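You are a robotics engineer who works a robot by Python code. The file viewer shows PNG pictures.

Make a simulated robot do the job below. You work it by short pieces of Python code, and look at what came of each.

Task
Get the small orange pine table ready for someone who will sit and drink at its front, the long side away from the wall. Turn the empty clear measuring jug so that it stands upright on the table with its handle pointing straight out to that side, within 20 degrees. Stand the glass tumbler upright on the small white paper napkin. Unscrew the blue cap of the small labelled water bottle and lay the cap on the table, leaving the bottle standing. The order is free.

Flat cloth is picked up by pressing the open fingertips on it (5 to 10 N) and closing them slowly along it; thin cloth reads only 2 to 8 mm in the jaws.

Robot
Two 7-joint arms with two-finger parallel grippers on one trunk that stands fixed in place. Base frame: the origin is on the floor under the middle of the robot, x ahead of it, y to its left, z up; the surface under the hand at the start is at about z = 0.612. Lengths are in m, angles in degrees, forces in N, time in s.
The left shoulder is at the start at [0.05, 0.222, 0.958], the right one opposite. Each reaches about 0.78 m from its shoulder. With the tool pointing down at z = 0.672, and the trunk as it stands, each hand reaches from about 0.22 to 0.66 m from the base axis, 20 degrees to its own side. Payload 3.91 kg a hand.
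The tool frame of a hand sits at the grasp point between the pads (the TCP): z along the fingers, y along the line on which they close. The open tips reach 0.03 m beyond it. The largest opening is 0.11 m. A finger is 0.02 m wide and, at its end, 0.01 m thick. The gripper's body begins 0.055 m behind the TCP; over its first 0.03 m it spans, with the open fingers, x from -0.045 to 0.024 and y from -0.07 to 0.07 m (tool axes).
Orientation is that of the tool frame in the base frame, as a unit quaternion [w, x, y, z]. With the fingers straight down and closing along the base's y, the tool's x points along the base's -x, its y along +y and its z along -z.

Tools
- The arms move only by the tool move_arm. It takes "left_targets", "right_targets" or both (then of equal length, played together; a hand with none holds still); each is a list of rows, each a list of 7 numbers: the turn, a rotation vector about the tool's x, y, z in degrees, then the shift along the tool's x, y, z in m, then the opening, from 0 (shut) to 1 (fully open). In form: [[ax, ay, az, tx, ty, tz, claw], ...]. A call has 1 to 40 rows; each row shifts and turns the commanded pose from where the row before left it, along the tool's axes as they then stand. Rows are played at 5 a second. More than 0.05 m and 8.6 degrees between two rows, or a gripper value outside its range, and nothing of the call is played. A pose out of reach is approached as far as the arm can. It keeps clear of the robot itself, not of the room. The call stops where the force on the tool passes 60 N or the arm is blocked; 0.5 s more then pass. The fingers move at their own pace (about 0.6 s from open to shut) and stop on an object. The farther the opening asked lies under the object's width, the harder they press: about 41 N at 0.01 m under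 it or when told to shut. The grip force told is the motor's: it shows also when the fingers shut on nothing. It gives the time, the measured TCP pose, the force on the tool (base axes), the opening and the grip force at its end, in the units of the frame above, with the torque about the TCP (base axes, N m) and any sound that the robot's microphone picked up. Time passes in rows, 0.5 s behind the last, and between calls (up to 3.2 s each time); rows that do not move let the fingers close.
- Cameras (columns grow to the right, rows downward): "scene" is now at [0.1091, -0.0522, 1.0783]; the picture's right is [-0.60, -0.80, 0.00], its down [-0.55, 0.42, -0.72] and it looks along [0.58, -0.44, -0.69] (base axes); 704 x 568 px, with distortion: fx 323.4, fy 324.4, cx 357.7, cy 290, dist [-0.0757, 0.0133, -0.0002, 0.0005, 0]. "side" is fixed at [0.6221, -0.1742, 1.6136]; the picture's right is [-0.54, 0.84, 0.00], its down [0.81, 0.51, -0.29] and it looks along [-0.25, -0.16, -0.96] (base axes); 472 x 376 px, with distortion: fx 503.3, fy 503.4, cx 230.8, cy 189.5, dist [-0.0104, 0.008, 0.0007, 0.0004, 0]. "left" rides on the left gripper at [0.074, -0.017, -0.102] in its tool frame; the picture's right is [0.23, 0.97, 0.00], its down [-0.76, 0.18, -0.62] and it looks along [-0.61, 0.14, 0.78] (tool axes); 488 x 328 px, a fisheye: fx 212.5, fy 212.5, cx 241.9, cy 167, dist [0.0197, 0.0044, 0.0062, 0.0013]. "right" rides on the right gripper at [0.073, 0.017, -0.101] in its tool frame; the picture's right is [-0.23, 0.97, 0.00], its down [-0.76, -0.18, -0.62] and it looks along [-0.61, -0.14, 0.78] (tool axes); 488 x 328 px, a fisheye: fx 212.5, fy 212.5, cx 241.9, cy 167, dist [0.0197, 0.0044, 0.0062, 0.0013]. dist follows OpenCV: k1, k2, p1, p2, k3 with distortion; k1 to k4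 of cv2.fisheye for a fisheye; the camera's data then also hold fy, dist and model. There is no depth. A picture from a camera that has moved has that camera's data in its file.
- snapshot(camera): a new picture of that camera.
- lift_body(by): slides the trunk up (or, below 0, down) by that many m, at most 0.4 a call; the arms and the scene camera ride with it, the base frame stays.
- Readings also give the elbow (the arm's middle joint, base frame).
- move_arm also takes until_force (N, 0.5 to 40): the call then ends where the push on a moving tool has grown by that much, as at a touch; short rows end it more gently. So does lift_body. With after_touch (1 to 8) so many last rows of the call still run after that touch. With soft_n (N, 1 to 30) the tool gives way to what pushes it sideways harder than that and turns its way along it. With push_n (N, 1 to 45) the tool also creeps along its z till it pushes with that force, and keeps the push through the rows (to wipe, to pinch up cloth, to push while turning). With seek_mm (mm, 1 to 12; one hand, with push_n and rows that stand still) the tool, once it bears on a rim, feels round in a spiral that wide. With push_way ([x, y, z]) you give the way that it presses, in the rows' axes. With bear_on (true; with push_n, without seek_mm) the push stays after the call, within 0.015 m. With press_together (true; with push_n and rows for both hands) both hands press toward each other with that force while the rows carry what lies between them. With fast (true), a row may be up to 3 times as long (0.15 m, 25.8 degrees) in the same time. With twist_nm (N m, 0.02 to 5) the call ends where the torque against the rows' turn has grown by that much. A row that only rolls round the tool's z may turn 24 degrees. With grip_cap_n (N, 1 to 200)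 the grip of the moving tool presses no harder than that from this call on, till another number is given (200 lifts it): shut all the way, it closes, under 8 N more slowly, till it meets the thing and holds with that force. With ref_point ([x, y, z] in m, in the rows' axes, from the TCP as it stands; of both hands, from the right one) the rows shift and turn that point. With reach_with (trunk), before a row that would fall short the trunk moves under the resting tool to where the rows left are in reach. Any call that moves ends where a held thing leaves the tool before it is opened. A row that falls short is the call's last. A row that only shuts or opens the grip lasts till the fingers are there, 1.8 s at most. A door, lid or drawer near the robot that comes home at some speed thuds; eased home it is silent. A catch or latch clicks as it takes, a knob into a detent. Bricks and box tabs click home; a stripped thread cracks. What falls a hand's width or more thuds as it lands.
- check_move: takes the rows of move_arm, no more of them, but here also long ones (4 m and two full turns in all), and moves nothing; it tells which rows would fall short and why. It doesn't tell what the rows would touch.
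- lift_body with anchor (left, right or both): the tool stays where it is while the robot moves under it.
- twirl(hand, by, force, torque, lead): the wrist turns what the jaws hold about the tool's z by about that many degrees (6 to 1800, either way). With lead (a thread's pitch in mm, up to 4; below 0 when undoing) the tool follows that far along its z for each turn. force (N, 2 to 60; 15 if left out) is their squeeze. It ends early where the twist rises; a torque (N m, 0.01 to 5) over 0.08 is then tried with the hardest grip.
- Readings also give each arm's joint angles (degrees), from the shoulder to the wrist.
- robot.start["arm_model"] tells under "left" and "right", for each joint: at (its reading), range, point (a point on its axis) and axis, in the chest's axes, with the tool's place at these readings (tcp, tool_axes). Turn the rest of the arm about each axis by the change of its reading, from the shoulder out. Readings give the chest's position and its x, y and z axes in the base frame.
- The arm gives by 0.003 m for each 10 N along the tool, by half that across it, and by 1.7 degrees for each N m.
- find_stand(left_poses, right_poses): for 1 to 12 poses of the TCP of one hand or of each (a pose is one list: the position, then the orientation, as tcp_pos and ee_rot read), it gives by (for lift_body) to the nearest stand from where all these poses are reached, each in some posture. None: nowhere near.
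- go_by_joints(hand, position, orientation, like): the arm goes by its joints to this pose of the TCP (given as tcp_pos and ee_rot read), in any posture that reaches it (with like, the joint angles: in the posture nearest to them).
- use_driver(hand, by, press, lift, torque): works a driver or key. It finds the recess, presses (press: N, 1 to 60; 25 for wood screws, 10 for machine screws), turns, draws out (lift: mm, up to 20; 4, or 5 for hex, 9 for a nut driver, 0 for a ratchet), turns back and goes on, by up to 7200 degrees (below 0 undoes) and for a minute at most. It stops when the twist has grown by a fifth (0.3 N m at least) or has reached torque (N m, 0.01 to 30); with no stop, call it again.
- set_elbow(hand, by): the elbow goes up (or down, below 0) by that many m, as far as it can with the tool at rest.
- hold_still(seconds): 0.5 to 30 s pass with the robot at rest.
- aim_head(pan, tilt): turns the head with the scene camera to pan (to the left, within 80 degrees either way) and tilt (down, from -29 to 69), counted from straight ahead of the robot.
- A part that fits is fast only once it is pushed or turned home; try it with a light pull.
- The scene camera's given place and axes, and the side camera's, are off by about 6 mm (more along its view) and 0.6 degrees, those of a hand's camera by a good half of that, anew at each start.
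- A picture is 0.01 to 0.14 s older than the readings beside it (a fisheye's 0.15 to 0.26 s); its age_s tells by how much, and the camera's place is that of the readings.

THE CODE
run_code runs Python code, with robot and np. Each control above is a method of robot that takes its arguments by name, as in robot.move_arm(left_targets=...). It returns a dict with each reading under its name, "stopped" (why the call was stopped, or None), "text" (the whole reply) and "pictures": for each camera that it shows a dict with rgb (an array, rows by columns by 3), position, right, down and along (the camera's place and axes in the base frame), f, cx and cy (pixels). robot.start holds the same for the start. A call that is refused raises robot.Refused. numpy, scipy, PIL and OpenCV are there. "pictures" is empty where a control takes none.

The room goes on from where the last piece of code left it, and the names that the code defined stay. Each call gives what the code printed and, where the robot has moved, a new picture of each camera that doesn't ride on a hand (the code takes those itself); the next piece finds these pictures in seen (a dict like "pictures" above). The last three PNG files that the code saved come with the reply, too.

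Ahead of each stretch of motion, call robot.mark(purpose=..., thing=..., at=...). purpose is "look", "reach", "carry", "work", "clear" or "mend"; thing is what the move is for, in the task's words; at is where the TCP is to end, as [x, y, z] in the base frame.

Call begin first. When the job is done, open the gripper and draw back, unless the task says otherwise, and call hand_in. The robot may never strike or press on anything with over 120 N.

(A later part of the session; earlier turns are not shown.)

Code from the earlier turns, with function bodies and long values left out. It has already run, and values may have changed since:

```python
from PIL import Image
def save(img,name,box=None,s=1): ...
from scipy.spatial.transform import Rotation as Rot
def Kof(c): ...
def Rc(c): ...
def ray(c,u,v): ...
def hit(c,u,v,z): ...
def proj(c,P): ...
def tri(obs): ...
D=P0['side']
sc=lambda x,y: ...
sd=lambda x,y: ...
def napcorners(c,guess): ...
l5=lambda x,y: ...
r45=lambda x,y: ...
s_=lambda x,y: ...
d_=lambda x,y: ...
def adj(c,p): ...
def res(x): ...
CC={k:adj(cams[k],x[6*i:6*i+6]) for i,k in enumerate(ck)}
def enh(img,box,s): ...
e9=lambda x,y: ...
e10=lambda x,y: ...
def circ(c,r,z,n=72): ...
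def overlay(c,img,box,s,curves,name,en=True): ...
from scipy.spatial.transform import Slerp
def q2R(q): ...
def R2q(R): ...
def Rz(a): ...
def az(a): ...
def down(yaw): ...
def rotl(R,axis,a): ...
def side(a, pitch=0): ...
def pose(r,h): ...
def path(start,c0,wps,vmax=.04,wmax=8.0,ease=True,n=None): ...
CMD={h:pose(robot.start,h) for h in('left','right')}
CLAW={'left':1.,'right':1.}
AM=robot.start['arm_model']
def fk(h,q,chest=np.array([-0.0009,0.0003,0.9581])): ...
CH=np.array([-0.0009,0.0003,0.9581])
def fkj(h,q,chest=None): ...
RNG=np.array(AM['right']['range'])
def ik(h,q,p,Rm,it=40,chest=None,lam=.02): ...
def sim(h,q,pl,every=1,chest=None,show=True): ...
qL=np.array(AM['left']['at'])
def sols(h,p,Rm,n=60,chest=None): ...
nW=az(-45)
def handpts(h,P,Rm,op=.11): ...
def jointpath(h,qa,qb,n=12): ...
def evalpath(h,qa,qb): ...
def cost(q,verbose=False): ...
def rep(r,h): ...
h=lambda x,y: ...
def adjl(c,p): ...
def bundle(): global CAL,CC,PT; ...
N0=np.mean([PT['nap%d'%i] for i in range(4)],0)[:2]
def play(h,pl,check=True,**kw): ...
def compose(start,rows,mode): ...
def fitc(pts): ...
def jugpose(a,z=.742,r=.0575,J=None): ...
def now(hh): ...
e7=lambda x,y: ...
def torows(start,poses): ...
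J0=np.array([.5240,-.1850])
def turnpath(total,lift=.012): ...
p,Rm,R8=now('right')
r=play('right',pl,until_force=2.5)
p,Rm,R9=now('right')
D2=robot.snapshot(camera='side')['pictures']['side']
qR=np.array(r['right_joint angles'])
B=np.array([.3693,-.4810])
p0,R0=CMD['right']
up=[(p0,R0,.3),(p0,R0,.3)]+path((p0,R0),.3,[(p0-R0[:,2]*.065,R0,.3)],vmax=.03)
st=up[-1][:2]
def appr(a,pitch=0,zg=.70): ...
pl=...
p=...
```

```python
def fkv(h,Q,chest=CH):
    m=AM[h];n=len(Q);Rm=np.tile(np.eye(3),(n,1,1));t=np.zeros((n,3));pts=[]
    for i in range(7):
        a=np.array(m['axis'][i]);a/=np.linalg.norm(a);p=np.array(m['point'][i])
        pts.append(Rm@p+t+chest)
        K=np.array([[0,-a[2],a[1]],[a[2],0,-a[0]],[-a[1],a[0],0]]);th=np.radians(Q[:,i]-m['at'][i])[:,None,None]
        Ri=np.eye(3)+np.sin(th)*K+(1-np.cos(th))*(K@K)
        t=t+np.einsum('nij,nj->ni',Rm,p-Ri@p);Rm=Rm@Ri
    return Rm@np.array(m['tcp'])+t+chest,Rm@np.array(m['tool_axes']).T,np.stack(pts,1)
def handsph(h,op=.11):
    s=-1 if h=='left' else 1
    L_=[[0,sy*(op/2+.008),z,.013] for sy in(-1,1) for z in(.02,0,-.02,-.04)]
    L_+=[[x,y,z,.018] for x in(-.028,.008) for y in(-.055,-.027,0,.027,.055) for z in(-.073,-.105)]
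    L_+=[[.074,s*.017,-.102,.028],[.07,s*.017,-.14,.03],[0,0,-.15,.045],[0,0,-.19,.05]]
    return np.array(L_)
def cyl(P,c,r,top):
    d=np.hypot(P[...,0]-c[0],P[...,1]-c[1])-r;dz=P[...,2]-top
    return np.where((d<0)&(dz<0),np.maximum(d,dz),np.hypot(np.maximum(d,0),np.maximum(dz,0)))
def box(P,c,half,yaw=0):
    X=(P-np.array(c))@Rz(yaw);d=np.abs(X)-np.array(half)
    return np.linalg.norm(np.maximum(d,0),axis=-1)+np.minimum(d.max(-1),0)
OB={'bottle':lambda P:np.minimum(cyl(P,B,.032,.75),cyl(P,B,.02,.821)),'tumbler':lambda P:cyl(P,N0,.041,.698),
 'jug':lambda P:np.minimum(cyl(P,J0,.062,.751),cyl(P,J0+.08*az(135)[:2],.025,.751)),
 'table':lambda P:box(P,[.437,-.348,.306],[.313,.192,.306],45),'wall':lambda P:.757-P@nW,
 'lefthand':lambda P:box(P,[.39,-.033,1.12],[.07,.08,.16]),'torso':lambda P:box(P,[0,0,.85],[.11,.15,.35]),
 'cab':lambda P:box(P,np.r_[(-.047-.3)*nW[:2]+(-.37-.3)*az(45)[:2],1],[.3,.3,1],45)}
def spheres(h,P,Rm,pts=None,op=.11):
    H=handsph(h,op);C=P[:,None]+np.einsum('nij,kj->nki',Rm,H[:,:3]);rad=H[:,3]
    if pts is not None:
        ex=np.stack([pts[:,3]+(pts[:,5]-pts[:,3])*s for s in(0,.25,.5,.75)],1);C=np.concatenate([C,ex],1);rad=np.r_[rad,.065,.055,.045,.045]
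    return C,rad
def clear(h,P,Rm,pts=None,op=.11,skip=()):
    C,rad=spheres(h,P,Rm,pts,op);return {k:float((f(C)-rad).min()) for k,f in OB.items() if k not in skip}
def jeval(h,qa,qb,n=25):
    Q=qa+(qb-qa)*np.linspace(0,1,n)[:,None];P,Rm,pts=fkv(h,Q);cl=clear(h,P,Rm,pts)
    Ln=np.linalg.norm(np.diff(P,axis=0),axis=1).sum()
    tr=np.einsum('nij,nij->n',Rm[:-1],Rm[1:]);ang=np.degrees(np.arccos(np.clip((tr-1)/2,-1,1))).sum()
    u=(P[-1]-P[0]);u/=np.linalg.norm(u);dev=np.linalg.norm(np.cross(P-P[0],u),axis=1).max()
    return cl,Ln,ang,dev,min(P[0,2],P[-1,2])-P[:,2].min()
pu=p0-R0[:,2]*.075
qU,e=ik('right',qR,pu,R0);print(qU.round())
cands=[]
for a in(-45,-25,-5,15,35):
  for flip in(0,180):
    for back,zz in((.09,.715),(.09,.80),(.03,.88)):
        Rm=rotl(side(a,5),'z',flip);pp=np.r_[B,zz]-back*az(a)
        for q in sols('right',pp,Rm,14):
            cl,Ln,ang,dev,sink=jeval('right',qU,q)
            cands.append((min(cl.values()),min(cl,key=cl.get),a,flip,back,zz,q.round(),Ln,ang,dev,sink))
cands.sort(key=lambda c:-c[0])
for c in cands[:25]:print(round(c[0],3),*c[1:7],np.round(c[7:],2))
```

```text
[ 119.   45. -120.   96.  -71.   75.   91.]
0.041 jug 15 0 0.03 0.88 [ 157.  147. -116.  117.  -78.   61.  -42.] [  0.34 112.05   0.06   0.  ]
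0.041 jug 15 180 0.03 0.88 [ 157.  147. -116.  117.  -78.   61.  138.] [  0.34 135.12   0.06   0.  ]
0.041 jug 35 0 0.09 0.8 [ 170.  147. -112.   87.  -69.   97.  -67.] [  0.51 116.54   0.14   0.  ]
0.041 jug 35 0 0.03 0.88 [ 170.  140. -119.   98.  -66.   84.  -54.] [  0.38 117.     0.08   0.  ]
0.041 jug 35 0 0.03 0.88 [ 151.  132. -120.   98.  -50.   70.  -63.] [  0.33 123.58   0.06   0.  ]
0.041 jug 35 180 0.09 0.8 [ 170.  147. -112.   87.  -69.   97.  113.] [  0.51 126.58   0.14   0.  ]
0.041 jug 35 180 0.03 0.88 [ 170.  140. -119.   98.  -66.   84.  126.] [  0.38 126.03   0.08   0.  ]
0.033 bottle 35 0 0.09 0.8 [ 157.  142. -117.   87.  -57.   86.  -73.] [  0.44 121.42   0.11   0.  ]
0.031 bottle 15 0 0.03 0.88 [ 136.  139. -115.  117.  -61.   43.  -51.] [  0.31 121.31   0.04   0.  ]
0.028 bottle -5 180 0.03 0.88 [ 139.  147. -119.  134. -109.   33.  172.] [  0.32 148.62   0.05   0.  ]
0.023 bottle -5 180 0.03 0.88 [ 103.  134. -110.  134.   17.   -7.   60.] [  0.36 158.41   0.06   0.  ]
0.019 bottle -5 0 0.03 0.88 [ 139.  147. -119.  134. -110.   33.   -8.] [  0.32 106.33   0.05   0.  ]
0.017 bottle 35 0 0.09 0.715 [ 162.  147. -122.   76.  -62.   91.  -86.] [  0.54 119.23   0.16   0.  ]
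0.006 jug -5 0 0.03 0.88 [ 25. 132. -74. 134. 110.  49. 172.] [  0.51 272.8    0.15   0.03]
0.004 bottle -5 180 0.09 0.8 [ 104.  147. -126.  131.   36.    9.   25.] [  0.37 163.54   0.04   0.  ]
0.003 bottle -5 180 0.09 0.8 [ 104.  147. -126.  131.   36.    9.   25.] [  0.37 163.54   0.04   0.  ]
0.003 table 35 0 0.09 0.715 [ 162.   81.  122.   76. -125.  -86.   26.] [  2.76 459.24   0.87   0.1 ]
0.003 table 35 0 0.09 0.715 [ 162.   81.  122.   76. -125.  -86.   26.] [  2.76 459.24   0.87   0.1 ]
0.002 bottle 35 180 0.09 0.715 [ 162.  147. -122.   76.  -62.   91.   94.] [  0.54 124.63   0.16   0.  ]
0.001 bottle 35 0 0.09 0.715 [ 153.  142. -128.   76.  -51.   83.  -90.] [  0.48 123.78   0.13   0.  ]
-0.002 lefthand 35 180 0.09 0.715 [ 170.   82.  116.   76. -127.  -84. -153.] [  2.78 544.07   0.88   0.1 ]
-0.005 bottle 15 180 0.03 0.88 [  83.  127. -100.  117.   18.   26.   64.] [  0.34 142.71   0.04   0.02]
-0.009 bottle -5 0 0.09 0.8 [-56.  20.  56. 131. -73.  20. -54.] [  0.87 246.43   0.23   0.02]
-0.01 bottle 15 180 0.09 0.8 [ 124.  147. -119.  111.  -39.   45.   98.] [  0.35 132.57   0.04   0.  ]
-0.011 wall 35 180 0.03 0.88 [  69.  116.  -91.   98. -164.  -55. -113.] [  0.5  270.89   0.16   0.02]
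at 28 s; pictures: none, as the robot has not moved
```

```python
def pclear(h,pl,qs=None,skip=(),op=None):
    P=np.array([p for p,_,_ in pl]);Rm=np.array([R_ for _,R_,_ in pl]);pts=None if qs is None else fkv(h,np.array(qs))[2]
    return {k:round(v,3) for k,v in clear(h,P,Rm,pts,skip=skip,op=op or .11).items()}
up=[(p0,R0,.3),(p0,R0,.3)]+path((p0,R0),.3,[(pu,R0,.3)],vmax=.03)
st=up[-1][:2]
def appr(a,pitch=0,zg=.70):
    Bg=np.r_[B,zg];Rg_=side(a,pitch);mid=Slerp([0,1],Rot.from_matrix([R0,Rg_]))
    return path(st,.3,[([.41,-.36,.87],mid(.42).as_matrix(),.7),(np.r_[B,.875]-.035*az(a),mid(.85).as_matrix(),1),(np.r_[B,.79]-.025*az(a),Rg_,1),(Bg,Rg_,1)],vmax=.035)
for a in(20,35,50):
    pl=appr(a);print('=====',a,len(pl));o=sim('right',qU,pl,3);print(pclear('right',pl,o))
    print(robot.check_move(right_targets=torows(CMD['right'],up+pl))['text'])
for tgt in([.36,-.12,.866],[.36,-.15,.866],[.36,-.18,.866],[.40,-.16,.866]):
    pl=path(CMD['left'],1,[(tgt,down(90),.5)]);o=sim('left',qL,pl,99)
    print(tgt,robot.check_move(left_targets=torows(CMD['left'],pl))['text'])
```

```text
===== 20 18
0 [ 0.472 -0.241  0.827] [ 121.   49. -121.  100.  -74.   74.   91.] 0.0 elbow [ 0.234 -0.434  1.058]
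3 [ 0.437 -0.31   0.859] [ 133.   72. -124.  121.  -95.   72.   83.] 0.0 elbow [ 0.136 -0.499  1.025]
6 [ 0.399 -0.38   0.871] [ 139.  104. -123.  133. -110.   69.   54.] 0.0 elbow [ 0.022 -0.515  0.909]
9 [ 0.351 -0.466  0.874] [ 139.  133. -113.  127.  -94.   57.    2.] 0.0 elbow [-0.068 -0.453  0.809]
12 [ 0.339 -0.492  0.85 ] [ 150.  146. -118.  114.  -72.   56.  -45.] 0.0 elbow [-0.06  -0.402  0.747]
15 [ 0.354 -0.486  0.749] [ 148.  147. -135.   99.  -48.   50.  -85.] 0.0 elbow [-0.067 -0.396  0.745]
17 [ 0.369 -0.481  0.7  ] [ 152.  147. -143.   91.  -44.   50.  -96.] 0.0 elbow [-0.052 -0.394  0.736]
{'bottle': 0.009, 'tumbler': 0.062, 'jug': 0.049, 'table': 0.038, 'wall': 0.077, 'lefthand': 0.063, 'torso': 0.179, 'cab': 0.215}
every row is in reach
===== 35 19
0 [ 0.472 -0.24   0.826] [ 121.   49. -121.  100.  -74.   74.   91.] 0.0 elbow [ 0.234 -0.434  1.057]
3 [ 0.439 -0.303  0.857] [ 132.   72. -123.  119.  -92.   70.   79.] 0.0 elbow [ 0.138 -0.499  1.023]
6 [ 0.406 -0.368  0.87 ] [ 137.  101. -121.  129. -102.   65.   50.] 0.0 elbow [ 0.03  -0.517  0.922]
9 [ 0.364 -0.453  0.874] [ 140.  127. -115.  121.  -85.   60.   -1.] 0.0 elbow [-0.049 -0.471  0.828]
12 [ 0.341 -0.501  0.875] [ 151.  136. -116.  105.  -64.   68.  -43.] 0.0 elbow [-0.04  -0.443  0.779]
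15 [ 0.35  -0.494  0.782] [ 163.  145. -128.   89.  -57.   77.  -76.] 0.0 elbow [-0.009 -0.405  0.73 ]
18 [ 0.369 -0.481  0.7  ] [ 165.  147. -139.   79.  -55.   75.  -91.] 0.0 elbow [ 0.002 -0.395  0.72 ]
{'bottle': 0.009, 'tumbler': 0.076, 'jug': 0.049, 'table': 0.039, 'wall': 0.077, 'lefthand': 0.062, 'torso': 0.18, 'cab': 0.266}
every row is in reach
===== 50 20
0 [ 0.472 -0.239  0.826] [ 121.   49. -121.  100.  -74.   74.   90.] 0.0 elbow [ 0.235 -0.434  1.056]
3 [ 0.441 -0.297  0.855] [ 130.   72. -122.  118.  -89.   69.   76.] 0.0 elbow [ 0.14  -0.499  1.021]
6 [ 0.411 -0.358  0.87 ] [ 135.   98. -120.  125.  -93.   63.   46.] 0.0 elbow [ 0.038 -0.519  0.933]
9 [ 0.376 -0.437  0.873] [ 139.  120. -117.  117.  -76.   62.   -4.] 0.0 elbow [-0.032 -0.488  0.851]
12 [ 0.349 -0.503  0.875] [ 150.  127. -119.   96.  -56.   75.  -44.] 0.0 elbow [-0.024 -0.471  0.811]
15 [ 0.351 -0.503  0.815] [ 163.  131. -133.   80.  -47.   86.  -75.] 0.0 elbow [ 0.008 -0.455  0.776]
18 [ 0.366 -0.485  0.716] [ 170.  136. -147.   66.  -48.   89.  -94.] 0.002 elbow [ 0.03  -0.437  0.752]
19 [ 0.369 -0.481  0.7  ] [ 170.  138. -147.   67.  -50.   89.  -95.] 0.008 elbow [ 0.029 -0.43   0.745]
{'bottle': 0.012, 'tumbler': 0.089, 'jug': 0.049, 'table': 0.04, 'wall': 0.072, 'lefthand': 0.062, 'torso': 0.215, 'cab': 0.294}
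every row is in reach
0 [ 0.398 -0.044  0.977] [ 106.    1.  -70.   76.  102. -113.   80.] 0.0 elbow [0.333 0.211 1.048]
4 [ 0.36  -0.12   0.866] [  97.   -8.  -78.   81.   95. -102.   90.] 0.0 elbow [0.339 0.162 0.996]
[0.36, -0.12, 0.866] every row is in reach
0 [ 0.399 -0.045  0.98 ] [ 107.    1.  -70.   75.  102. -114.   80.] 0.0 elbow [0.332 0.209 1.05 ]
5 [ 0.36  -0.15   0.866] [  98.  -14.  -79.   73.   94. -101.   88.] 0.0 elbow [0.33  0.132 0.999]
[0.36, -0.15, 0.866] every row is in reach
0 [ 0.399 -0.048  0.98 ] [ 107.    1.  -70.   75.  102. -114.   80.] 0.0 elbow [0.332 0.207 1.051]
5 [ 0.36  -0.18   0.866] [  99.  -20.  -79.   64.   94. -100.   85.] 0.0 elbow [0.318 0.101 1.003]
[0.36, -0.18, 0.866] every row is in reach
0 [ 0.403 -0.046  0.98 ] [ 107.    1.  -70.   74.  102. -114.   79.] 0.0 elbow [0.332 0.207 1.051]
5 [ 0.4   -0.16   0.866] [  98.  -18.  -79.   60.   93. -101.   78.] 0.0 elbow [0.323 0.113 1.001]
[0.4, -0.16, 0.866] every row is in reach
at 28 s; pictures: scene, side
```

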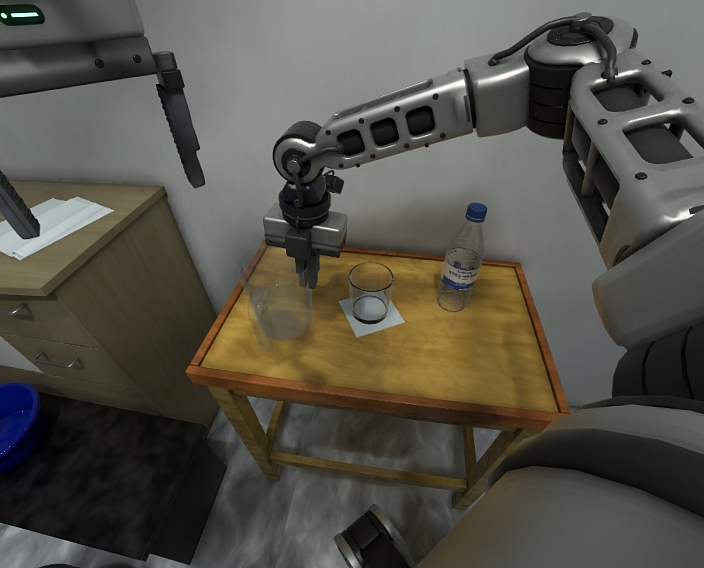

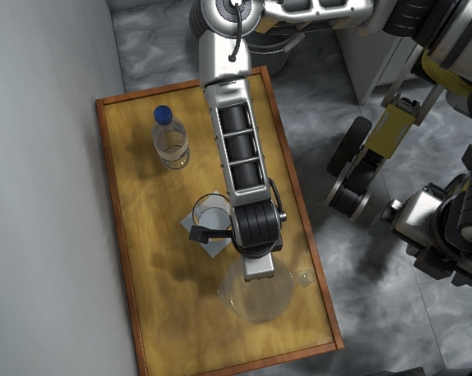

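```python
def thin(pl,k): 
    idx=sorted(set(list(range(k-1,len(pl),k))+[len(pl)-1]));return [pl[i] for i in idx]
H=np.array([.375,-.16,.73])
for a,a2 in((20,45),(25,60),(30,30),(35,60)):
    pa=appr(a);oa=sim('right',qU,pa,show=False);g=pa[-1][:2]
    pc=path(g,0,[(g[0]+[-.005,.005,.022],side(a),0),([.335,-.36,.73],side(a+(a2-a)*.35),0),(H,side(a2),0)],vmax=.03)
    print('=====',a,a2,len(pc));oc=sim('right',oa[-1],pc,4);print(pclear('right',pc,oc,skip=('bottle',),op=.064))
    back=pc[::-1][1:]+[(*g,0)]
    print(robot.check_move(right_targets=torows(CMD['right'],up[2:]+pa+thin(pc,2)+thin(back,2)))['text'])
def lean(Rm,toward,t): return Rot.from_rotvec(np.cross([0,0,-1.],az(toward))*np.radians(t)).as_matrix()@Rm
capT=np.array([H[0],H[1],.866])
for tgt,t in(([.385,-.195],0),([.385,-.195],6),([.385,-.195],12),([.375,-.205],12),([.395,-.18],0),([.395,-.18],5),([.52,-.055],0)):
    Rm=lean(down(15),-73,t);pp=np.r_[tgt,.604]-.031*Rm[:,2]
    pl=path(CMD['left'],1,[(capT,down(15),.5),(pp+[0,0,.1],Rm,0),(pp,Rm,0)]);o=sim('left',qL,pl,show=False)
    print(tgt,t,'n',round(np.r_[tgt,0]@nW,3),o[-1].round(),pclear('left',pl,o,skip=('lefthand','table','bottle','wall','cab'),op=.032),robot.check_move(left_targets=torows(CMD['left'],pl))['text'])
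```

```text
===== 20 45 13
0 [ 0.367 -0.479  0.714] [ 150.  146. -142.   94.  -44.   48.  -94.] 0.0 elbow [-0.059 -0.397  0.742]
4 [ 0.336 -0.373  0.73 ] [ 136.  147. -147.  114.  -38.   39.  -99.] 0.001 elbow [-0.11  -0.393  0.772]
8 [ 0.344 -0.257  0.73 ] [ 133.  147. -147.  129.  -54.   40.  -81.] 0.06 elbow [-0.117 -0.393  0.779]
12 [ 0.375 -0.16   0.73 ] [ 137.  147. -147.  138.  -68.   44.  -63.] 0.129 elbow [-0.104 -0.393  0.767]
{'tumbler': 0.032, 'jug': 0.03, 'table': 0.052, 'wall': 0.101, 'lefthand': 0.176, 'torso': 0.137, 'cab': 0.177}
right hand would fall short: row 25, 26, 27, 28, 29, 30, 31, 32, 33 (row 25: joint 2, 3 at its end (1 is at the shoulder); short by 0.036 m and 2.0 degrees; another posture of the arm reaches the last pose; with reach_with the robot looks for a place from which the rows are in reach)
===== 25 60 13
0 [ 0.367 -0.479  0.714] [ 154.  147. -140.   90.  -48.   57.  -91.] 0.0 elbow [-0.043 -0.396  0.734]
4 [ 0.336 -0.373  0.73 ] [ 141.  147. -146.  109.  -43.   52.  -94.] 0.0 elbow [-0.091 -0.394  0.758]
8 [ 0.344 -0.257  0.73 ] [ 141.  147. -147.  123.  -54.   55.  -80.] 0.055 elbow [-0.092 -0.393  0.759]
12 [ 0.375 -0.16   0.73 ] [ 145.  147. -147.  132.  -62.   60.  -67.] 0.131 elbow [-0.078 -0.393  0.75 ]
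{'tumbler': 0.029, 'jug': 0.021, 'table': 0.053, 'wall': 0.102, 'lefthand': 0.184, 'torso': 0.16, 'cab': 0.195}
right hand would fall short: row 25, 26, 27, 28, 29, 30, 31, 32, 33 (row 25: joint 2, 3 at its end (1 is at the shoulder); short by 0.021 m and 2.0 degrees; another posture of the arm reaches the last pose; with reach_with the robot looks for a place from which the rows are in reach)
===== 30 30 13
0 [ 0.367 -0.479  0.714] [ 159.  147. -139.   86.  -51.   66.  -90.] 0.0 elbow [-0.025 -0.396  0.728]
4 [ 0.336 -0.373  0.73 ] [ 137.  147. -147.  113.  -39.   43.  -97.] 0.0 elbow [-0.105 -0.393  0.769]
8 [ 0.344 -0.257  0.73 ] [ 129.  147. -147.  133.  -55.   31.  -80.] 0.065 elbow [-0.13  -0.393  0.792]
12 [ 0.375 -0.16   0.73 ] [ 131.  147. -147.  144.  -79.   30.  -54.] 0.138 elbow [-0.124 -0.393  0.786]
{'tumbler': 0.033, 'jug': 0.037, 'table': 0.053, 'wall': 0.102, 'lefthand': 0.166, 'torso': 0.095, 'cab': 0.168}
right hand would fall short: row 26, 27, 28, 29, 30, 31, 32, 33, 34 (row 26: joint 2, 3 at its end (1 is at the shoulder); short by 0.031 m and 0.0 degrees; another posture of the arm reaches the last pose; with reach_with the robot looks for a place from which the rows are in reach)
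===== 35 60 13
0 [ 0.367 -0.479  0.714] [ 164.  147. -138.   82.  -55.   74.  -88.] 0.0 elbow [-0.004 -0.396  0.722]
4 [ 0.336 -0.373  0.73 ] [ 147.  147. -145.  104.  -46.   62.  -90.] 0.0 elbow [-0.071 -0.394  0.746]
8 [ 0.344 -0.257  0.73 ] [ 143.  147. -147.  121.  -54.   59.  -80.] 0.055 elbow [-0.084 -0.393  0.753]
12 [ 0.375 -0.16   0.73 ] [ 145.  147. -147.  132.  -62.   60.  -67.] 0.131 elbow [-0.078 -0.393  0.75 ]
{'tumbler': 0.029, 'jug': 0.021, 'table': 0.054, 'wall': 0.099, 'lefthand': 0.184, 'torso': 0.161, 'cab': 0.202}
right hand would fall short: row 26, 27, 28, 29, 30, 31, 32, 33, 34 (row 26: joint 2, 3 at its end (1 is at the shoulder); short by 0.016 m and 1.0 degrees; another posture of the arm reaches the last pose; with reach_with the robot looks for a place from which the rows are in reach)
[0.385, -0.195] 0 n 0.41 [ 68. -23. -90.  52.  69. -84.   1.] {'tumbler': 0.062, 'jug': 0.002, 'torso': 0.121} left hand would fall short: row 14, 16 (row 14: joint 2 at its end (1 is at the shoulder); short by 0.006 m and 0.0 degrees; no clear posture reaches the last pose from here; it does with the tool turned by [-8.0, -13.0, 0.0] degrees about the base axes; with reach_with the robot looks for a place from which the rows are in reach)
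[0.385, -0.195] 6 n 0.41 [ 72. -20. -96.  58.  75. -76.   5.] {'tumbler': 0.073, 'jug': 0.003, 'torso': 0.133} every row is in reach
[0.385, -0.195] 12 n 0.41 [ 71. -14. -95.  66.  71. -71.   8.] {'tumbler': 0.085, 'jug': 0.0, 'torso': 0.141} every row is in reach
[0.375, -0.205] 12 n 0.41 [ 71. -16. -96.  66.  71. -71.  10.] {'tumbler': 0.078, 'jug': 0.014, 'torso': 0.138} every row is in reach
[0.395, -0.18] 0 n 0.407 [ 73. -23. -96.  50.  77. -80.   0.] {'tumbler': 0.074, 'jug': -0.011, 'torso': 0.128} every row is in reach
[0.395, -0.18] 5 n 0.407 [ 72. -18. -95.  59.  75. -76.   3.] {'tumbler': 0.084, 'jug': -0.012, 'torso': 0.138} every row is in reach
[0.52, -0.055] 0 n 0.407 [ 75.  -9. -91.  41.  79. -80. -23.] {'tumbler': 0.179, 'jug': -0.01, 'torso': 0.146} every row is in reach
at 28 s; pictures: scene, side
```

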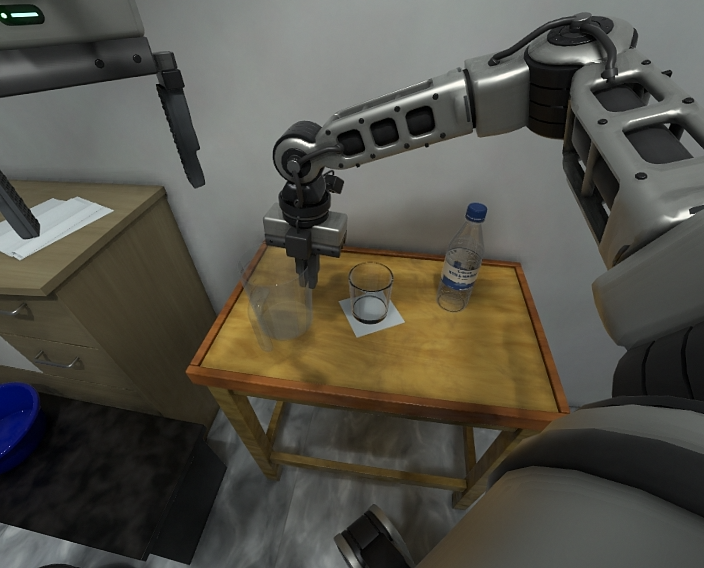

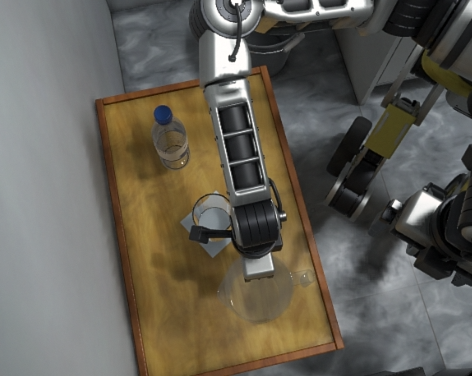

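```python
def selfmotion(h,q,p,Rm,step=6,n=40):
    out=[q.copy()]
    for sg in(1,-1):
        qq=q.copy();prev=None;seq=[]
        for _ in range(n):
            Jm=fkj(h,qq)[3];v=np.linalg.svd(Jm)[2][-1]
            if prev is None: v=v*sg*np.sign(v[2])
            elif v@prev<0:v=-v
            prev=v;q2=qq+v*step
            if (q2<RNG[:,0]).any() or (q2>RNG[:,1]).any():break
            qq,e=ik(h,q2,p,Rm);seq.append(qq)
        out=out+seq if sg>0 else seq[::-1]+out
    return out
for name,p_,R_,q0 in(('grasp30',np.r_[B,.70],side(30),[-20,40,40,86,-55,66,-90]),('hold50',H,side(50),[10,40,-20,110,-60,30,-70]),('above30',np.r_[B,.87]-.03*az(30),side(30),[-20,60,55,100,-60,70,-50])):
    q,e=ik('right',q0,p_,R_,it=100);print(name,e)
    for q in selfmotion('right',q,p_,R_,10)[::3]:
        cl,Ln,ang,dev,sink=jeval('right',qU,q)
        print(q.round(),fkj('right',q)[2][3].round(2),(round(min(cl.values()),3),min(cl,key=cl.get),np.round([Ln,ang,dev,sink],2)) if name=='above30' else '')
```

```text
grasp30 7.735845187681831e-05
[ -64.   88.    8.   83.   50.   66. -155.] [ 0.05 -0.52  0.94] 
[ -52.   76.    9.   83.   33.   58. -145.] [ 0.01 -0.51  0.9 ] 
[ -45.   65.   16.   83.   11.   54. -132.] [-0.02 -0.49  0.86] 
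[ -37.   54.   23.   83.  -10.   53. -117.] [-0.04 -0.47  0.81] 
[ -29.   44.   30.   83.  -32.   58. -103.] [-0.04 -0.43  0.77] 
[-20.  33.  40.  83. -52.  67. -92.] [-0.02 -0.39  0.72] 
[ -9.  23.  51.  83. -70.  79. -85.] [ 0.02 -0.35  0.69] 
[  4.  15.  63.  83. -87.  94. -81.] [ 0.08 -0.32  0.68] 
[  18.   10.   77.   83. -103.  109.  -83.] [ 0.14 -0.29  0.68] 
hold50 1.4978503016405994e-05
[  -3.   68.  -39.  122.   38.   19. -171.] [ 0.06 -0.49  0.83] 
[ -10.   63.  -28.  122.   18.   16. -154.] [ 0.04 -0.48  0.81] 
[ -14.   59.  -22.  122.   -3.   15. -135.] [ 0.03 -0.47  0.8 ] 
[ -18.   54.  -16.  122.  -24.   16. -115.] [ 0.01 -0.46  0.78] 
[-20.  47. -10. 122. -46.  20. -97.] [-0.   -0.44  0.76] 
[-22.  36.  -3. 122. -65.  30. -82.] [-0.02 -0.4   0.73] 
[-21.  20.   6. 122. -80.  46. -74.] [-0.03 -0.33  0.69] 
[-17.   2.  16. 122. -91.  64. -72.] [-0.02 -0.24  0.67] 
[ -11.  -15.   28.  122. -100.   83.  -74.] [ 0.01 -0.16  0.67] 
above30 4.6873501922669526e-06
[-61.  54.  63. 102. -17.  50. -89.] [-0.09 -0.47  0.87] (-0.03, 'bottle', array([  0.61, 215.93,   0.11,   0.03]))
[-44.  49.  60. 102. -35.  56. -75.] [-0.07 -0.46  0.82] (-0.038, 'bottle', array([  0.62, 205.7 ,   0.11,   0.02]))
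[-27.  41.  59. 102. -53.  66. -63.] [-0.04 -0.43  0.76] (-0.02, 'bottle', array([  0.64, 196.92,   0.11,   0.01]))
[ -9.  34.  62. 102. -68.  80. -55.] [ 0.02 -0.4   0.72] (-0.033, 'lefthand', array([  0.67, 189.13,   0.14,   0.  ]))
[  8.  26.  68. 102. -82.  97. -51.] [ 0.09 -0.37  0.7 ] (-0.05, 'lefthand', array([  0.72, 180.96,   0.18,   0.  ]))
[ 26.  21.  75. 102. -96. 114. -50.] [ 0.17 -0.35  0.72] (-0.056, 'lefthand', array([  0.76, 170.95,   0.24,   0.  ]))
at 28 s; pictures: none, as the robot has not moved
```

```python
def cart(Pa,Ra,Pb,Rb,n=8):
    s=np.linspace(0,1,n);return Pa+(Pb-Pa)*s[:,None],Slerp([0,1],Rot.from_matrix([Ra,Rb]))(s).as_matrix()
def rang(Ra,Rb):return np.degrees(np.arccos(np.clip((np.trace(Ra.T@Rb)-1)/2,-1,1)))
def cost2(x,a,verbose=False):
    off=x[7:10]/300;qb=x[:7]
    pa=pu+off
    qa=qU+np.degrees(JPI@np.r_[off,0,0,0])
    cl,Ln,ang,dev,sink=jeval('right',qa,qb)
    P,Rm,pts=fkv('right',qb[None]);P,Rm=P[0],Rm[0]
    Pg=np.r_[B,.70];Rg_=side(a)
    # remainder: via a point behind or above the bottle
    best_=9
    for Pv in(np.r_[B,.87]-.03*az(a),np.r_[B,.80]-.06*az(a),np.r_[B,.72]-.08*az(a)):
        P2,R2_=cart(P,Rm,Pv,Rg_);c2=min(clear('right',P2,R2_).values())
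        v=np.linalg.norm(Pv-P)+np.linalg.norm(Pv-Pg)+20*max(0,.02-c2)
        if v<best_:best_,bv,bc=v,Pv,c2
    m=min(cl.values())
    lim=np.maximum(0,np.maximum(RNG[:,0]+8-qb,qb-RNG[:,1]+8)).sum()
    c=Ln+np.linalg.norm(off)+best_+.002*(ang+rang(Rm,Rg_))+20*max(0,.045-m)+20*max(0,sink-.035)+20*max(0,dev-.16)+.02*lim+.02*max(0,qb[0]-15)+.02*max(0,qb[1]-60)+20*max(0,-off[2])
    if verbose:print(round(c,3),'qa',qa.round(),'pa',pa.round(3),'\n  qb',qb.round(),P.round(3),'z',Rm[:,2].round(2),'x',Rm[:,0].round(2),'clear',round(m,3),min(cl,key=cl.get),'len',round(Ln,2),'ang',round(ang),round(rang(Rm,Rg_)),'dev',round(dev,2),'sink',round(sink,3),'via',bv.round(2),round(bc,3))
    return c
JPI=np.linalg.pinv(fkj('right',qU)[3])
def es(f,x0,sig,it=60,pop=40,seed=0):
    rng=np.random.default_rng(seed);m=np.array(x0,float);C=np.diag(np.array(sig,float)**2);bx,bf=m,f(m)
    for _ in range(it):
        X=rng.multivariate_normal(m,C,pop);F=np.array([f(x) for x in X]);i=np.argsort(F)[:pop//4]
        if F[i[0]]<bf:bx,bf=X[i[0]],F[i[0]]
        d=X[i]-m;C=.75*C+.25*d.T@d/len(i);m=X[i].mean(0)
    return bx
import time;t0=time.time();XS=[]
for sd_,x0 in enumerate(([-20,45,55,100,-55,60,-60,0,0,0],[10,40,10,115,-60,30,-60,0,0,0],[0,45,0,110,-60,-20,-40,0,0,0])):
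    x=es(lambda x:cost2(x,25),x0,[15]*7+[8]*3,seed=sd_);cost2(x,25,True);XS.append(x);print(time.time()-t0)
```

```text
0.89 qa [ 125.   56. -121.  102.  -71.   80.   87.] pa [ 0.451 -0.283  0.846] 
  qb [  14.   60.   23.  103. -106.  102.   -8.] [ 0.415 -0.465  0.841] z [ 0.47  0.2  -0.86] x [0.85 0.17 0.5 ] clear 0.045 bottle len 0.31 ang 80 61 dev 0.03 sink 0.0 via [ 0.31 -0.51  0.8 ] 0.027
31.256652355194092
0.892 qa [ 124.   54. -121.   99.  -70.   81.   87.] pa [ 0.459 -0.278  0.852] 
  qb [  15.   60.   22.  103. -106.  102.  -14.] [ 0.416 -0.457  0.838] z [ 0.45  0.2  -0.87] x [0.82 0.29 0.49] clear 0.046 bottle len 0.3 ang 86 61 dev 0.02 sink 0.0 via [ 0.31 -0.51  0.8 ] 0.029
57.44120502471924
0.907 qa [ 129.   61. -121.  101.  -69.   86.   81.] pa [ 0.449 -0.323  0.883] 
  qb [  15.   60.   24.  107. -108.  103.   -6.] [ 0.413 -0.458  0.856] z [ 0.5   0.15 -0.85] x [0.83 0.19 0.52] clear 0.047 bottle len 0.27 ang 80 59 dev 0.03 sink 0.0 via [ 0.31 -0.51  0.8 ] 0.029
85.52033686637878
at 28 s; pictures: none, as the robot has not moved
```

```python
pa=np.array([.456,-.282,.85]);qa,e=ik('right',qU,pa,R0)
aG=25
for Pb,pit in(([.42,-.44,.87],55),([.41,-.44,.875],50),([.40,-.45,.88],45),([.42,-.43,.865],55)):
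    Rb=side(aG,pit);q,e=ik('right',XS[0][:7],np.array(Pb),Rb)
    print(Pb,pit)
    for q in selfmotion('right',q,np.array(Pb),Rb,8,4)[::2]:
        cl,Ln,ang,dev,sink=jeval('right',qa,q);print('  ',q.round(),fkj('right',q)[2][3].round(2),{k:round(v,3) for k,v in cl.items() if v<.08},np.round([Ln,ang,dev,sink],3))
```

```text
[0.42, -0.44, 0.87] 55
   [ -0.  75.  26. 106. -90.  84. -13.] [ 0.07 -0.51  0.89] {'bottle': 0.039, 'tumbler': 0.074, 'jug': 0.06, 'wall': 0.073, 'lefthand': 0.076} [ 0.267 97.521  0.02   0.018]
   [ 10.  69.  22. 106. -96.  92. -13.] [ 0.08 -0.5   0.86] {'bottle': 0.057, 'jug': 0.063, 'wall': 0.073, 'lefthand': 0.068} [ 0.273 94.947  0.012  0.007]
   [  17.   60.   22.  106. -102.  101.  -15.] [ 0.11 -0.48  0.83] {'bottle': 0.063, 'jug': 0.071, 'wall': 0.073, 'lefthand': 0.056} [ 0.294 93.064  0.026  0.001]
   [  24.   52.   24.  106. -110.  110.  -17.] [ 0.14 -0.46  0.8 ] {'bottle': 0.063, 'jug': 0.071, 'wall': 0.073, 'lefthand': 0.044} [ 0.324 91.671  0.05   0.   ]
[0.41, -0.44, 0.875] 50
   [  24.   46.   32.  109. -112.  113.  -20.] [ 0.15 -0.44  0.78] {'bottle': 0.058, 'jug': 0.071, 'wall': 0.079, 'lefthand': 0.023} [ 0.375 98.286  0.074  0.   ]
   [  17.   53.   31.  109. -105.  105.  -17.] [ 0.11 -0.47  0.8 ] {'bottle': 0.058, 'jug': 0.071, 'wall': 0.079, 'lefthand': 0.039} [ 0.341 99.157  0.048  0.   ]
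   [  8.  61.  31. 109. -99.  96. -15.] [ 0.09 -0.49  0.83] {'bottle': 0.058, 'jug': 0.062, 'wall': 0.079, 'lefthand': 0.051} [  0.316 100.611   0.024   0.002]
   [ -2.  68.  34. 109. -93.  87. -14.] [ 0.06 -0.5   0.86] {'bottle': 0.048, 'jug': 0.052, 'wall': 0.079, 'lefthand': 0.061} [  0.301 102.708   0.016   0.009]
[0.4, -0.45, 0.88] 45
   [  22.   43.   38.  110. -111.  113.  -23.] [ 0.14 -0.43  0.77] {'bottle': 0.056, 'jug': 0.071, 'wall': 0.079, 'lefthand': 0.013} [  0.415 105.27    0.09    0.   ]
   [  14.   50.   38.  110. -104.  104.  -20.] [ 0.11 -0.46  0.79] {'bottle': 0.056, 'jug': 0.071, 'wall': 0.079, 'lefthand': 0.026} [  0.383 106.277   0.063   0.   ]
   [  5.  57.  39. 110. -98.  95. -19.] [ 0.08 -0.48  0.81] {'bottle': 0.056, 'jug': 0.062, 'wall': 0.079, 'lefthand': 0.041} [  0.358 107.807   0.039   0.001]
   [ -6.  63.  42. 110. -92.  87. -18.] [ 0.05 -0.49  0.84] {'bottle': 0.048, 'jug': 0.048, 'wall': 0.079, 'lefthand': 0.05} [  0.343 109.924   0.025   0.006]
[0.42, -0.43, 0.865] 55
   [ -0.  75.  25. 108. -91.  84. -11.] [ 0.07 -0.51  0.89] {'bottle': 0.038, 'tumbler': 0.072, 'jug': 0.058, 'wall': 0.08, 'lefthand': 0.074} [ 0.262 97.482  0.02   0.02 ]
   [  9.  68.  22. 108. -96.  91. -12.] [ 0.08 -0.5   0.86] {'bottle': 0.054, 'jug': 0.06, 'wall': 0.08, 'lefthand': 0.066} [ 0.269 95.101  0.01   0.009]
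   [  17.   59.   22.  108. -103.  101.  -13.] [ 0.11 -0.48  0.83] {'bottle': 0.059, 'jug': 0.068, 'wall': 0.08, 'lefthand': 0.054} [ 0.29  93.484  0.021  0.001]
   [  23.   51.   24.  108. -110.  110.  -16.] [ 0.14 -0.46  0.8 ] {'bottle': 0.059, 'jug': 0.071, 'wall': 0.08, 'lefthand': 0.041} [ 0.321 92.41   0.045  0.   ]
at 28 s; pictures: none, as the robot has not moved
```

```python
Pb=np.array([.42,-.44,.87]);Rb=side(aG,55);qb,e=ik('right',[17,60,22,106,-102,101,-15],Pb,Rb)
Bg=np.r_[B,.70]
pg=path((Pb,Rb),1,[(np.r_[B,.868]-.02*az(aG),side(aG,22),1),(np.r_[B,.80]-.04*az(aG),side(aG),1),(Bg,side(aG),1)],vmax=.03)
og=sim('right',qb,pg,3);print(pclear('right',pg,og))
pc=path((Bg,side(aG)),0,[(Bg+[-.005,.005,.022],side(aG),0),([.335,-.36,.73],side(aG+8),0),(H,side(48),0)],vmax=.03)
oc=sim('right',og[-1],pc,4);print(pclear('right',pc,oc,skip=('bottle',),op=.064))
up=[(p0,R0,.3),(p0,R0,.3)]+path((p0,R0),.3,[(p0-R0[:,2]*.055,R0,.32),(p0+[-.008,-.015,.088],R0,.6),(pa,R0,1)],vmax=.03)
for w in up:print(w[0].round(3),round(w[2],2))
ok=min(pclear('right',pc,oc,skip=('bottle',),op=.064).values())>.02
if ok:
    robot.mark(purpose='clear',thing='measuring jug',at=[float(v) for v in pa])
    r=play('right',up+[up[-1]],grip_cap_n=200)
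```

```text
0 [ 0.409 -0.448  0.87 ] [  12.   57.   31.  107. -102.  101.  -18.] 0.0 elbow [ 0.098 -0.478  0.814]
3 [ 0.359 -0.485  0.869] [  3.  39.  58. 110. -96.  99. -34.] 0.0 elbow [ 0.071 -0.424  0.74 ]
6 [ 0.335 -0.497  0.82 ] [  3.  21.  69. 104. -87.  95. -55.] 0.0 elbow [ 0.07  -0.348  0.689]
9 [ 0.349 -0.491  0.737] [  4.  13.  68.  93. -87.  93. -73.] 0.0 elbow [ 0.074 -0.308  0.674]
11 [ 0.369 -0.481  0.7  ] [  5.  11.  66.  87. -90.  91. -80.] 0.0 elbow [ 0.082 -0.298  0.672]
{'bottle': 0.018, 'tumbler': 0.066, 'jug': 0.192, 'table': 0.017, 'wall': 0.074, 'lefthand': 0.279, 'torso': 0.083, 'cab': 0.312}
0 [ 0.367 -0.479  0.714] [  5.  11.  66.  90. -90.  92. -77.] 0.0 elbow [ 0.081 -0.297  0.671]
4 [ 0.336 -0.373  0.73 ] [ -2.  -3.  63. 112. -88.  95. -72.] 0.0 elbow [ 0.049 -0.224  0.66 ]
8 [ 0.344 -0.257  0.73 ] [ -5. -17.  52. 123. -95.  96. -74.] 0.0 elbow [ 0.037 -0.151  0.669]
12 [ 0.375 -0.16   0.73 ] [  -7.  -23.   34.  123. -105.   90.  -76.] 0.0 elbow [ 0.032 -0.116  0.68 ]
{'tumbler': 0.031, 'jug': 0.028, 'table': 0.021, 'wall': 0.102, 'lefthand': 0.178, 'torso': -0.099, 'cab': 0.273}
[ 0.482 -0.226  0.746] 0.3
[ 0.482 -0.226  0.746] 0.3
[ 0.481 -0.227  0.76 ] 0.3
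[ 0.48  -0.228  0.787] 0.32
[ 0.477 -0.232  0.815] 0.43
[ 0.472 -0.246  0.838] 0.67
[ 0.462 -0.269  0.849] 0.9
[ 0.456 -0.282  0.85 ] 1.0
at 28 s; pictures: none, as the robot has not moved
```

```python
robot.mark(purpose='clear',thing='measuring jug',at=[float(v) for v in pa])
up=[(p0,R0,.3),(p0,R0,.3)]+path((p0,R0),.3,[(p0-R0[:,2]*.06,R0,.32),(p0+[-.008,-.015,.092],R0,.7),(pa,R0,1)],vmax=.028)
r=play('right',up,grip_cap_n=200)
qa=np.array(r['right_joint angles']);qb,e=ik('right',[12,66,22,106,-98,95,-14],Pb,Rb)
cl,Ln,ang,dev,sink=jeval('right',qa,qb);print(qb.round(),{k:round(v,3) for k,v in cl.items()},Ln,dev,sink)
if r['stopped'] is None and min(cl.values())>.045:
    robot.mark(purpose='reach',thing='water bottle',at=[float(v) for v in Bg])
    try:
        r=robot.go_by_joints(hand='right',position=[float(v) for v in Pb],orientation=R2q(Rb),like=[float(v) for v in qb]);rep(r,'right');CMD['right']=(Pb,Rb);CLAW['right']=1.
    except robot.Refused as e:print('refused',e)
p,Rm,R10=now('right');save(R10['rgb'],'a.png',None,2.5)
```

```text
right stop: None p [ 0.4547 -0.2813  0.8496] y-az -137.8 z [ 0.054  0.044 -0.998] F [-0.5, -0.4, -0.1] T [-0.07, -0.04, 0.02] open 0.11 grip 0.0 
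  q [124.5, 54.6, -121.0, 99.5, -71.3, 81.4, 86.5] elb [0.2087, -0.4545, 1.0571] chest [0.0004, 0.0009, 0.9598] t 30.2
[ 12.  66.  22. 106. -98.  95. -14.] {'bottle': 0.062, 'tumbler': 0.098, 'jug': 0.065, 'table': 0.175, 'wall': 0.073, 'lefthand': 0.064, 'torso': 0.252, 'cab': 0.406} 0.2785147727463929 0.015062189610889 0.003838803382768985
right stop: None p [ 0.4199 -0.4404  0.87  ] y-az -64.9 z [ 0.52   0.245 -0.818] F [0.3, 0.4, -0.2] T [-0.02, -0.02, 0.02] open 0.11 grip 0.2 
  q [-2.9, 76.0, 27.8, 106.1, -89.2, 83.2, -13.1] elb [0.066, -0.5124, 0.8955] chest [0.0004, 0.0007, 0.9599] t 34.8
at 35 s; pictures: scene, side, a.png
```

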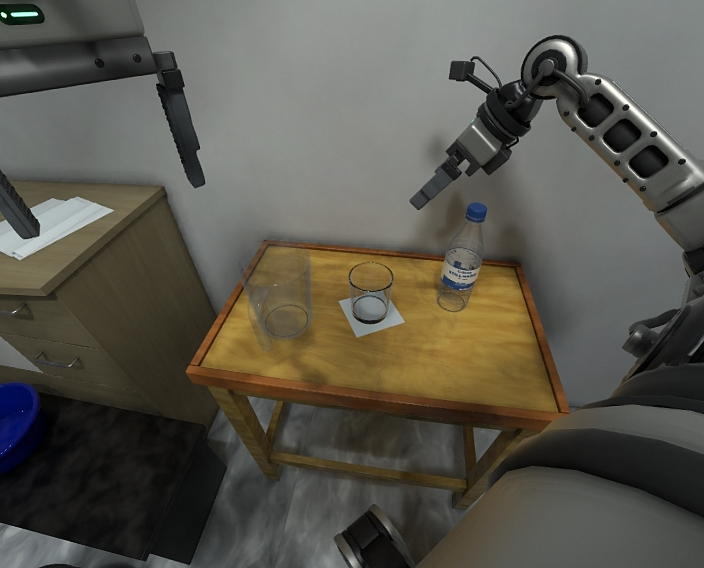

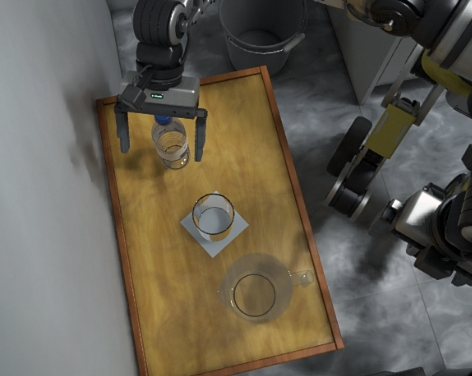

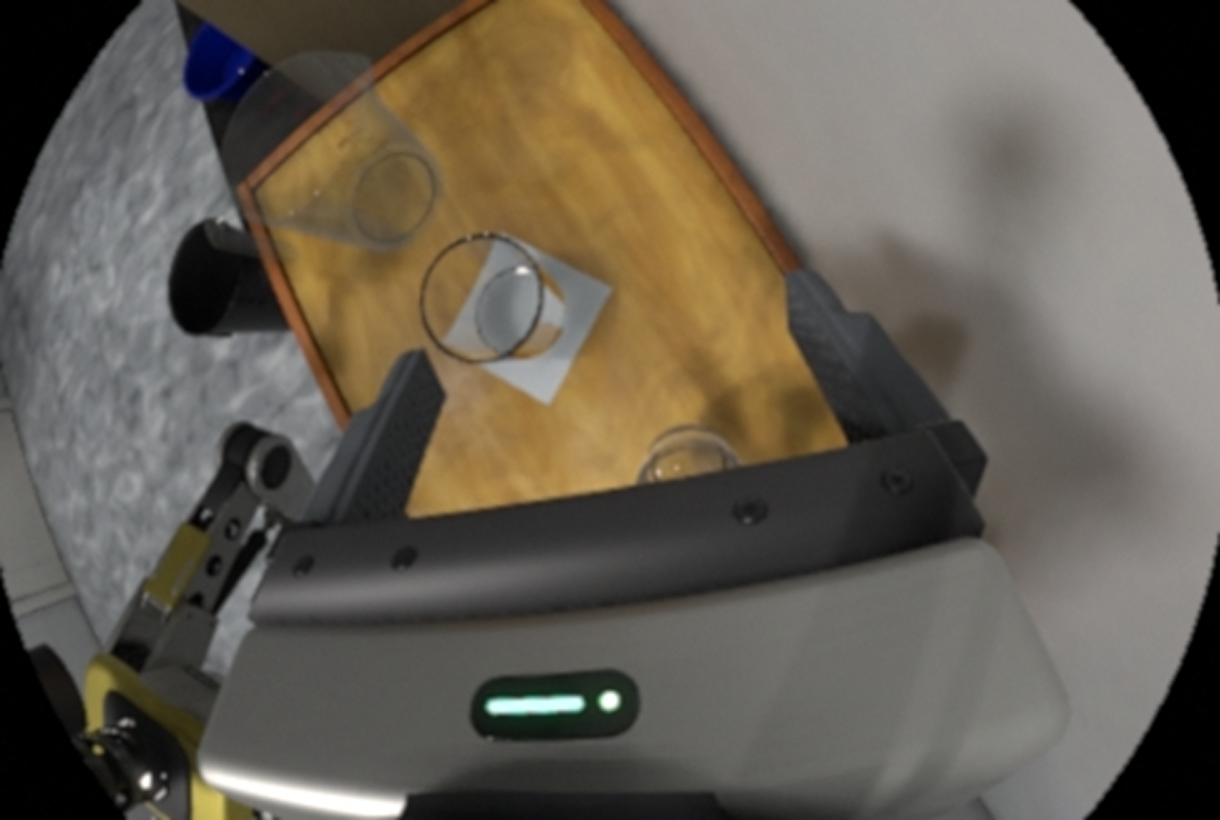

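```python
qR=np.array(r['right_joint angles']);PIT=5
Bg=np.r_[B,.70];RG=side(aG,PIT)
pg=path(CMD['right'],1,[(np.r_[B,.868]-.02*az(aG),side(aG,24),1),(np.r_[B,.80]-.035*az(aG),RG,1),(np.r_[B,.735]-.02*az(aG),RG,1),(Bg,RG,1)],vmax=.028)
og=sim('right',qR,pg,3);print(pclear('right',pg,og))
aH=50
pc=path((Bg,RG),0,[(Bg+[-.005,.005,.022],RG,0),([.335,-.36,.73],side(aG+9,PIT),0),(H,side(aH,PIT),0)],vmax=.03)
oc=sim('right',og[-1],pc,4);print(pclear('right',pc,oc,skip=('bottle',),op=.064))
back=pc[::-1][1:]+[(Bg,RG,0)]
print(len(pg),len(pc),robot.check_move(right_targets=torows(CMD['right'],pg+pc+back))['text'])
```

```text
0 [ 0.409 -0.448  0.87 ] [ -5.  70.  35. 107. -92.  86. -16.] 0.0 elbow [ 0.058 -0.505  0.864]
3 [ 0.357 -0.486  0.869] [ -9.  45.  59. 110. -89.  89. -34.] 0.0 elbow [ 0.029 -0.444  0.76 ]
6 [ 0.338 -0.496  0.813] [ -7.  26.  64. 104. -82.  85. -55.] 0.0 elbow [ 0.026 -0.368  0.699]
9 [ 0.351 -0.489  0.735] [ -6.  18.  61.  95. -83.  84. -71.] 0.0 elbow [ 0.032 -0.332  0.681]
11 [ 0.369 -0.481  0.7  ] [ -4.  16.  58.  90. -85.  82. -77.] 0.0 elbow [ 0.042 -0.321  0.677]
{'bottle': 0.018, 'tumbler': 0.066, 'jug': 0.192, 'table': 0.028, 'wall': 0.074, 'lefthand': 0.279, 'torso': 0.106, 'cab': 0.277}
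0 [ 0.367 -0.479  0.714] [ -4.  16.  58.  93. -85.  82. -75.] 0.0 elbow [ 0.039 -0.322  0.677]
4 [ 0.336 -0.373  0.73 ] [-12.   5.  55. 113. -84.  85. -69.] 0.0 elbow [ 0.001 -0.262  0.667]
8 [ 0.344 -0.257  0.73 ] [-14.  -6.  42. 125. -92.  84. -69.] 0.0 elbow [-0.009 -0.206  0.666]
12 [ 0.375 -0.16   0.73 ] [ -11.  -12.   26.  125. -104.   82.  -69.] 0.0 elbow [ 0.011 -0.17   0.667]
{'tumbler': 0.029, 'jug': 0.027, 'table': 0.032, 'wall': 0.102, 'lefthand': 0.169, 'torso': -0.045, 'cab': 0.221}
12 13 every row is in reach
at 35 s; pictures: scene, side
```

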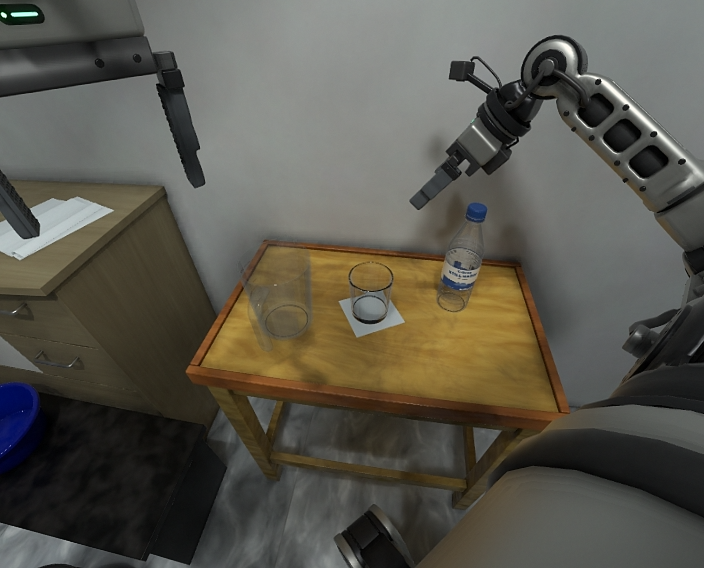

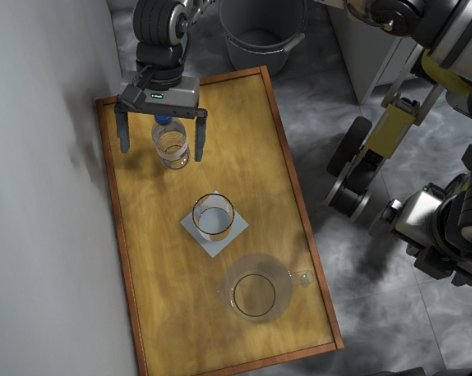

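```python
pl=path(CMD['right'],1,[(np.r_[B,.868]-.02*az(aG),side(aG,24),1),(np.r_[B,.785]-.035*az(aG),RG,1)],vmax=.028)
r=play('right',pl)
p,Rm,R11=now('right');print(p,CMD['right'][0]);c=adjl(R11,CAL['R']);save(R11['rgb'],'b.png',None,2.5)
overlay(c,R11['rgb'],(0,0,488,328),2.5,[circ(B,.0155,.820),circ(B,.0155,.804),circ(B,.032,.735),circ(B,.031,.715)],'a.png',False)
```

```text
right stop: None p [ 0.3371 -0.495   0.7864] y-az -65.1 z [ 0.903  0.42  -0.087] F [0.5, -0.8, 0.2] T [-0.01, -0.01, 0.0] open 0.11 grip 0.0 
  q [-7.7, 21.9, 63.9, 101.0, -80.1, 84.5, -62.8] elb [0.023, -0.3527, 0.6918] chest [0.0004, 0.0008, 0.9599] t 37.1
[ 0.3375 -0.4968  0.7864] [ 0.3376 -0.4958  0.785 ]
at 37 s; pictures: scene, side, b.png, a.png
```

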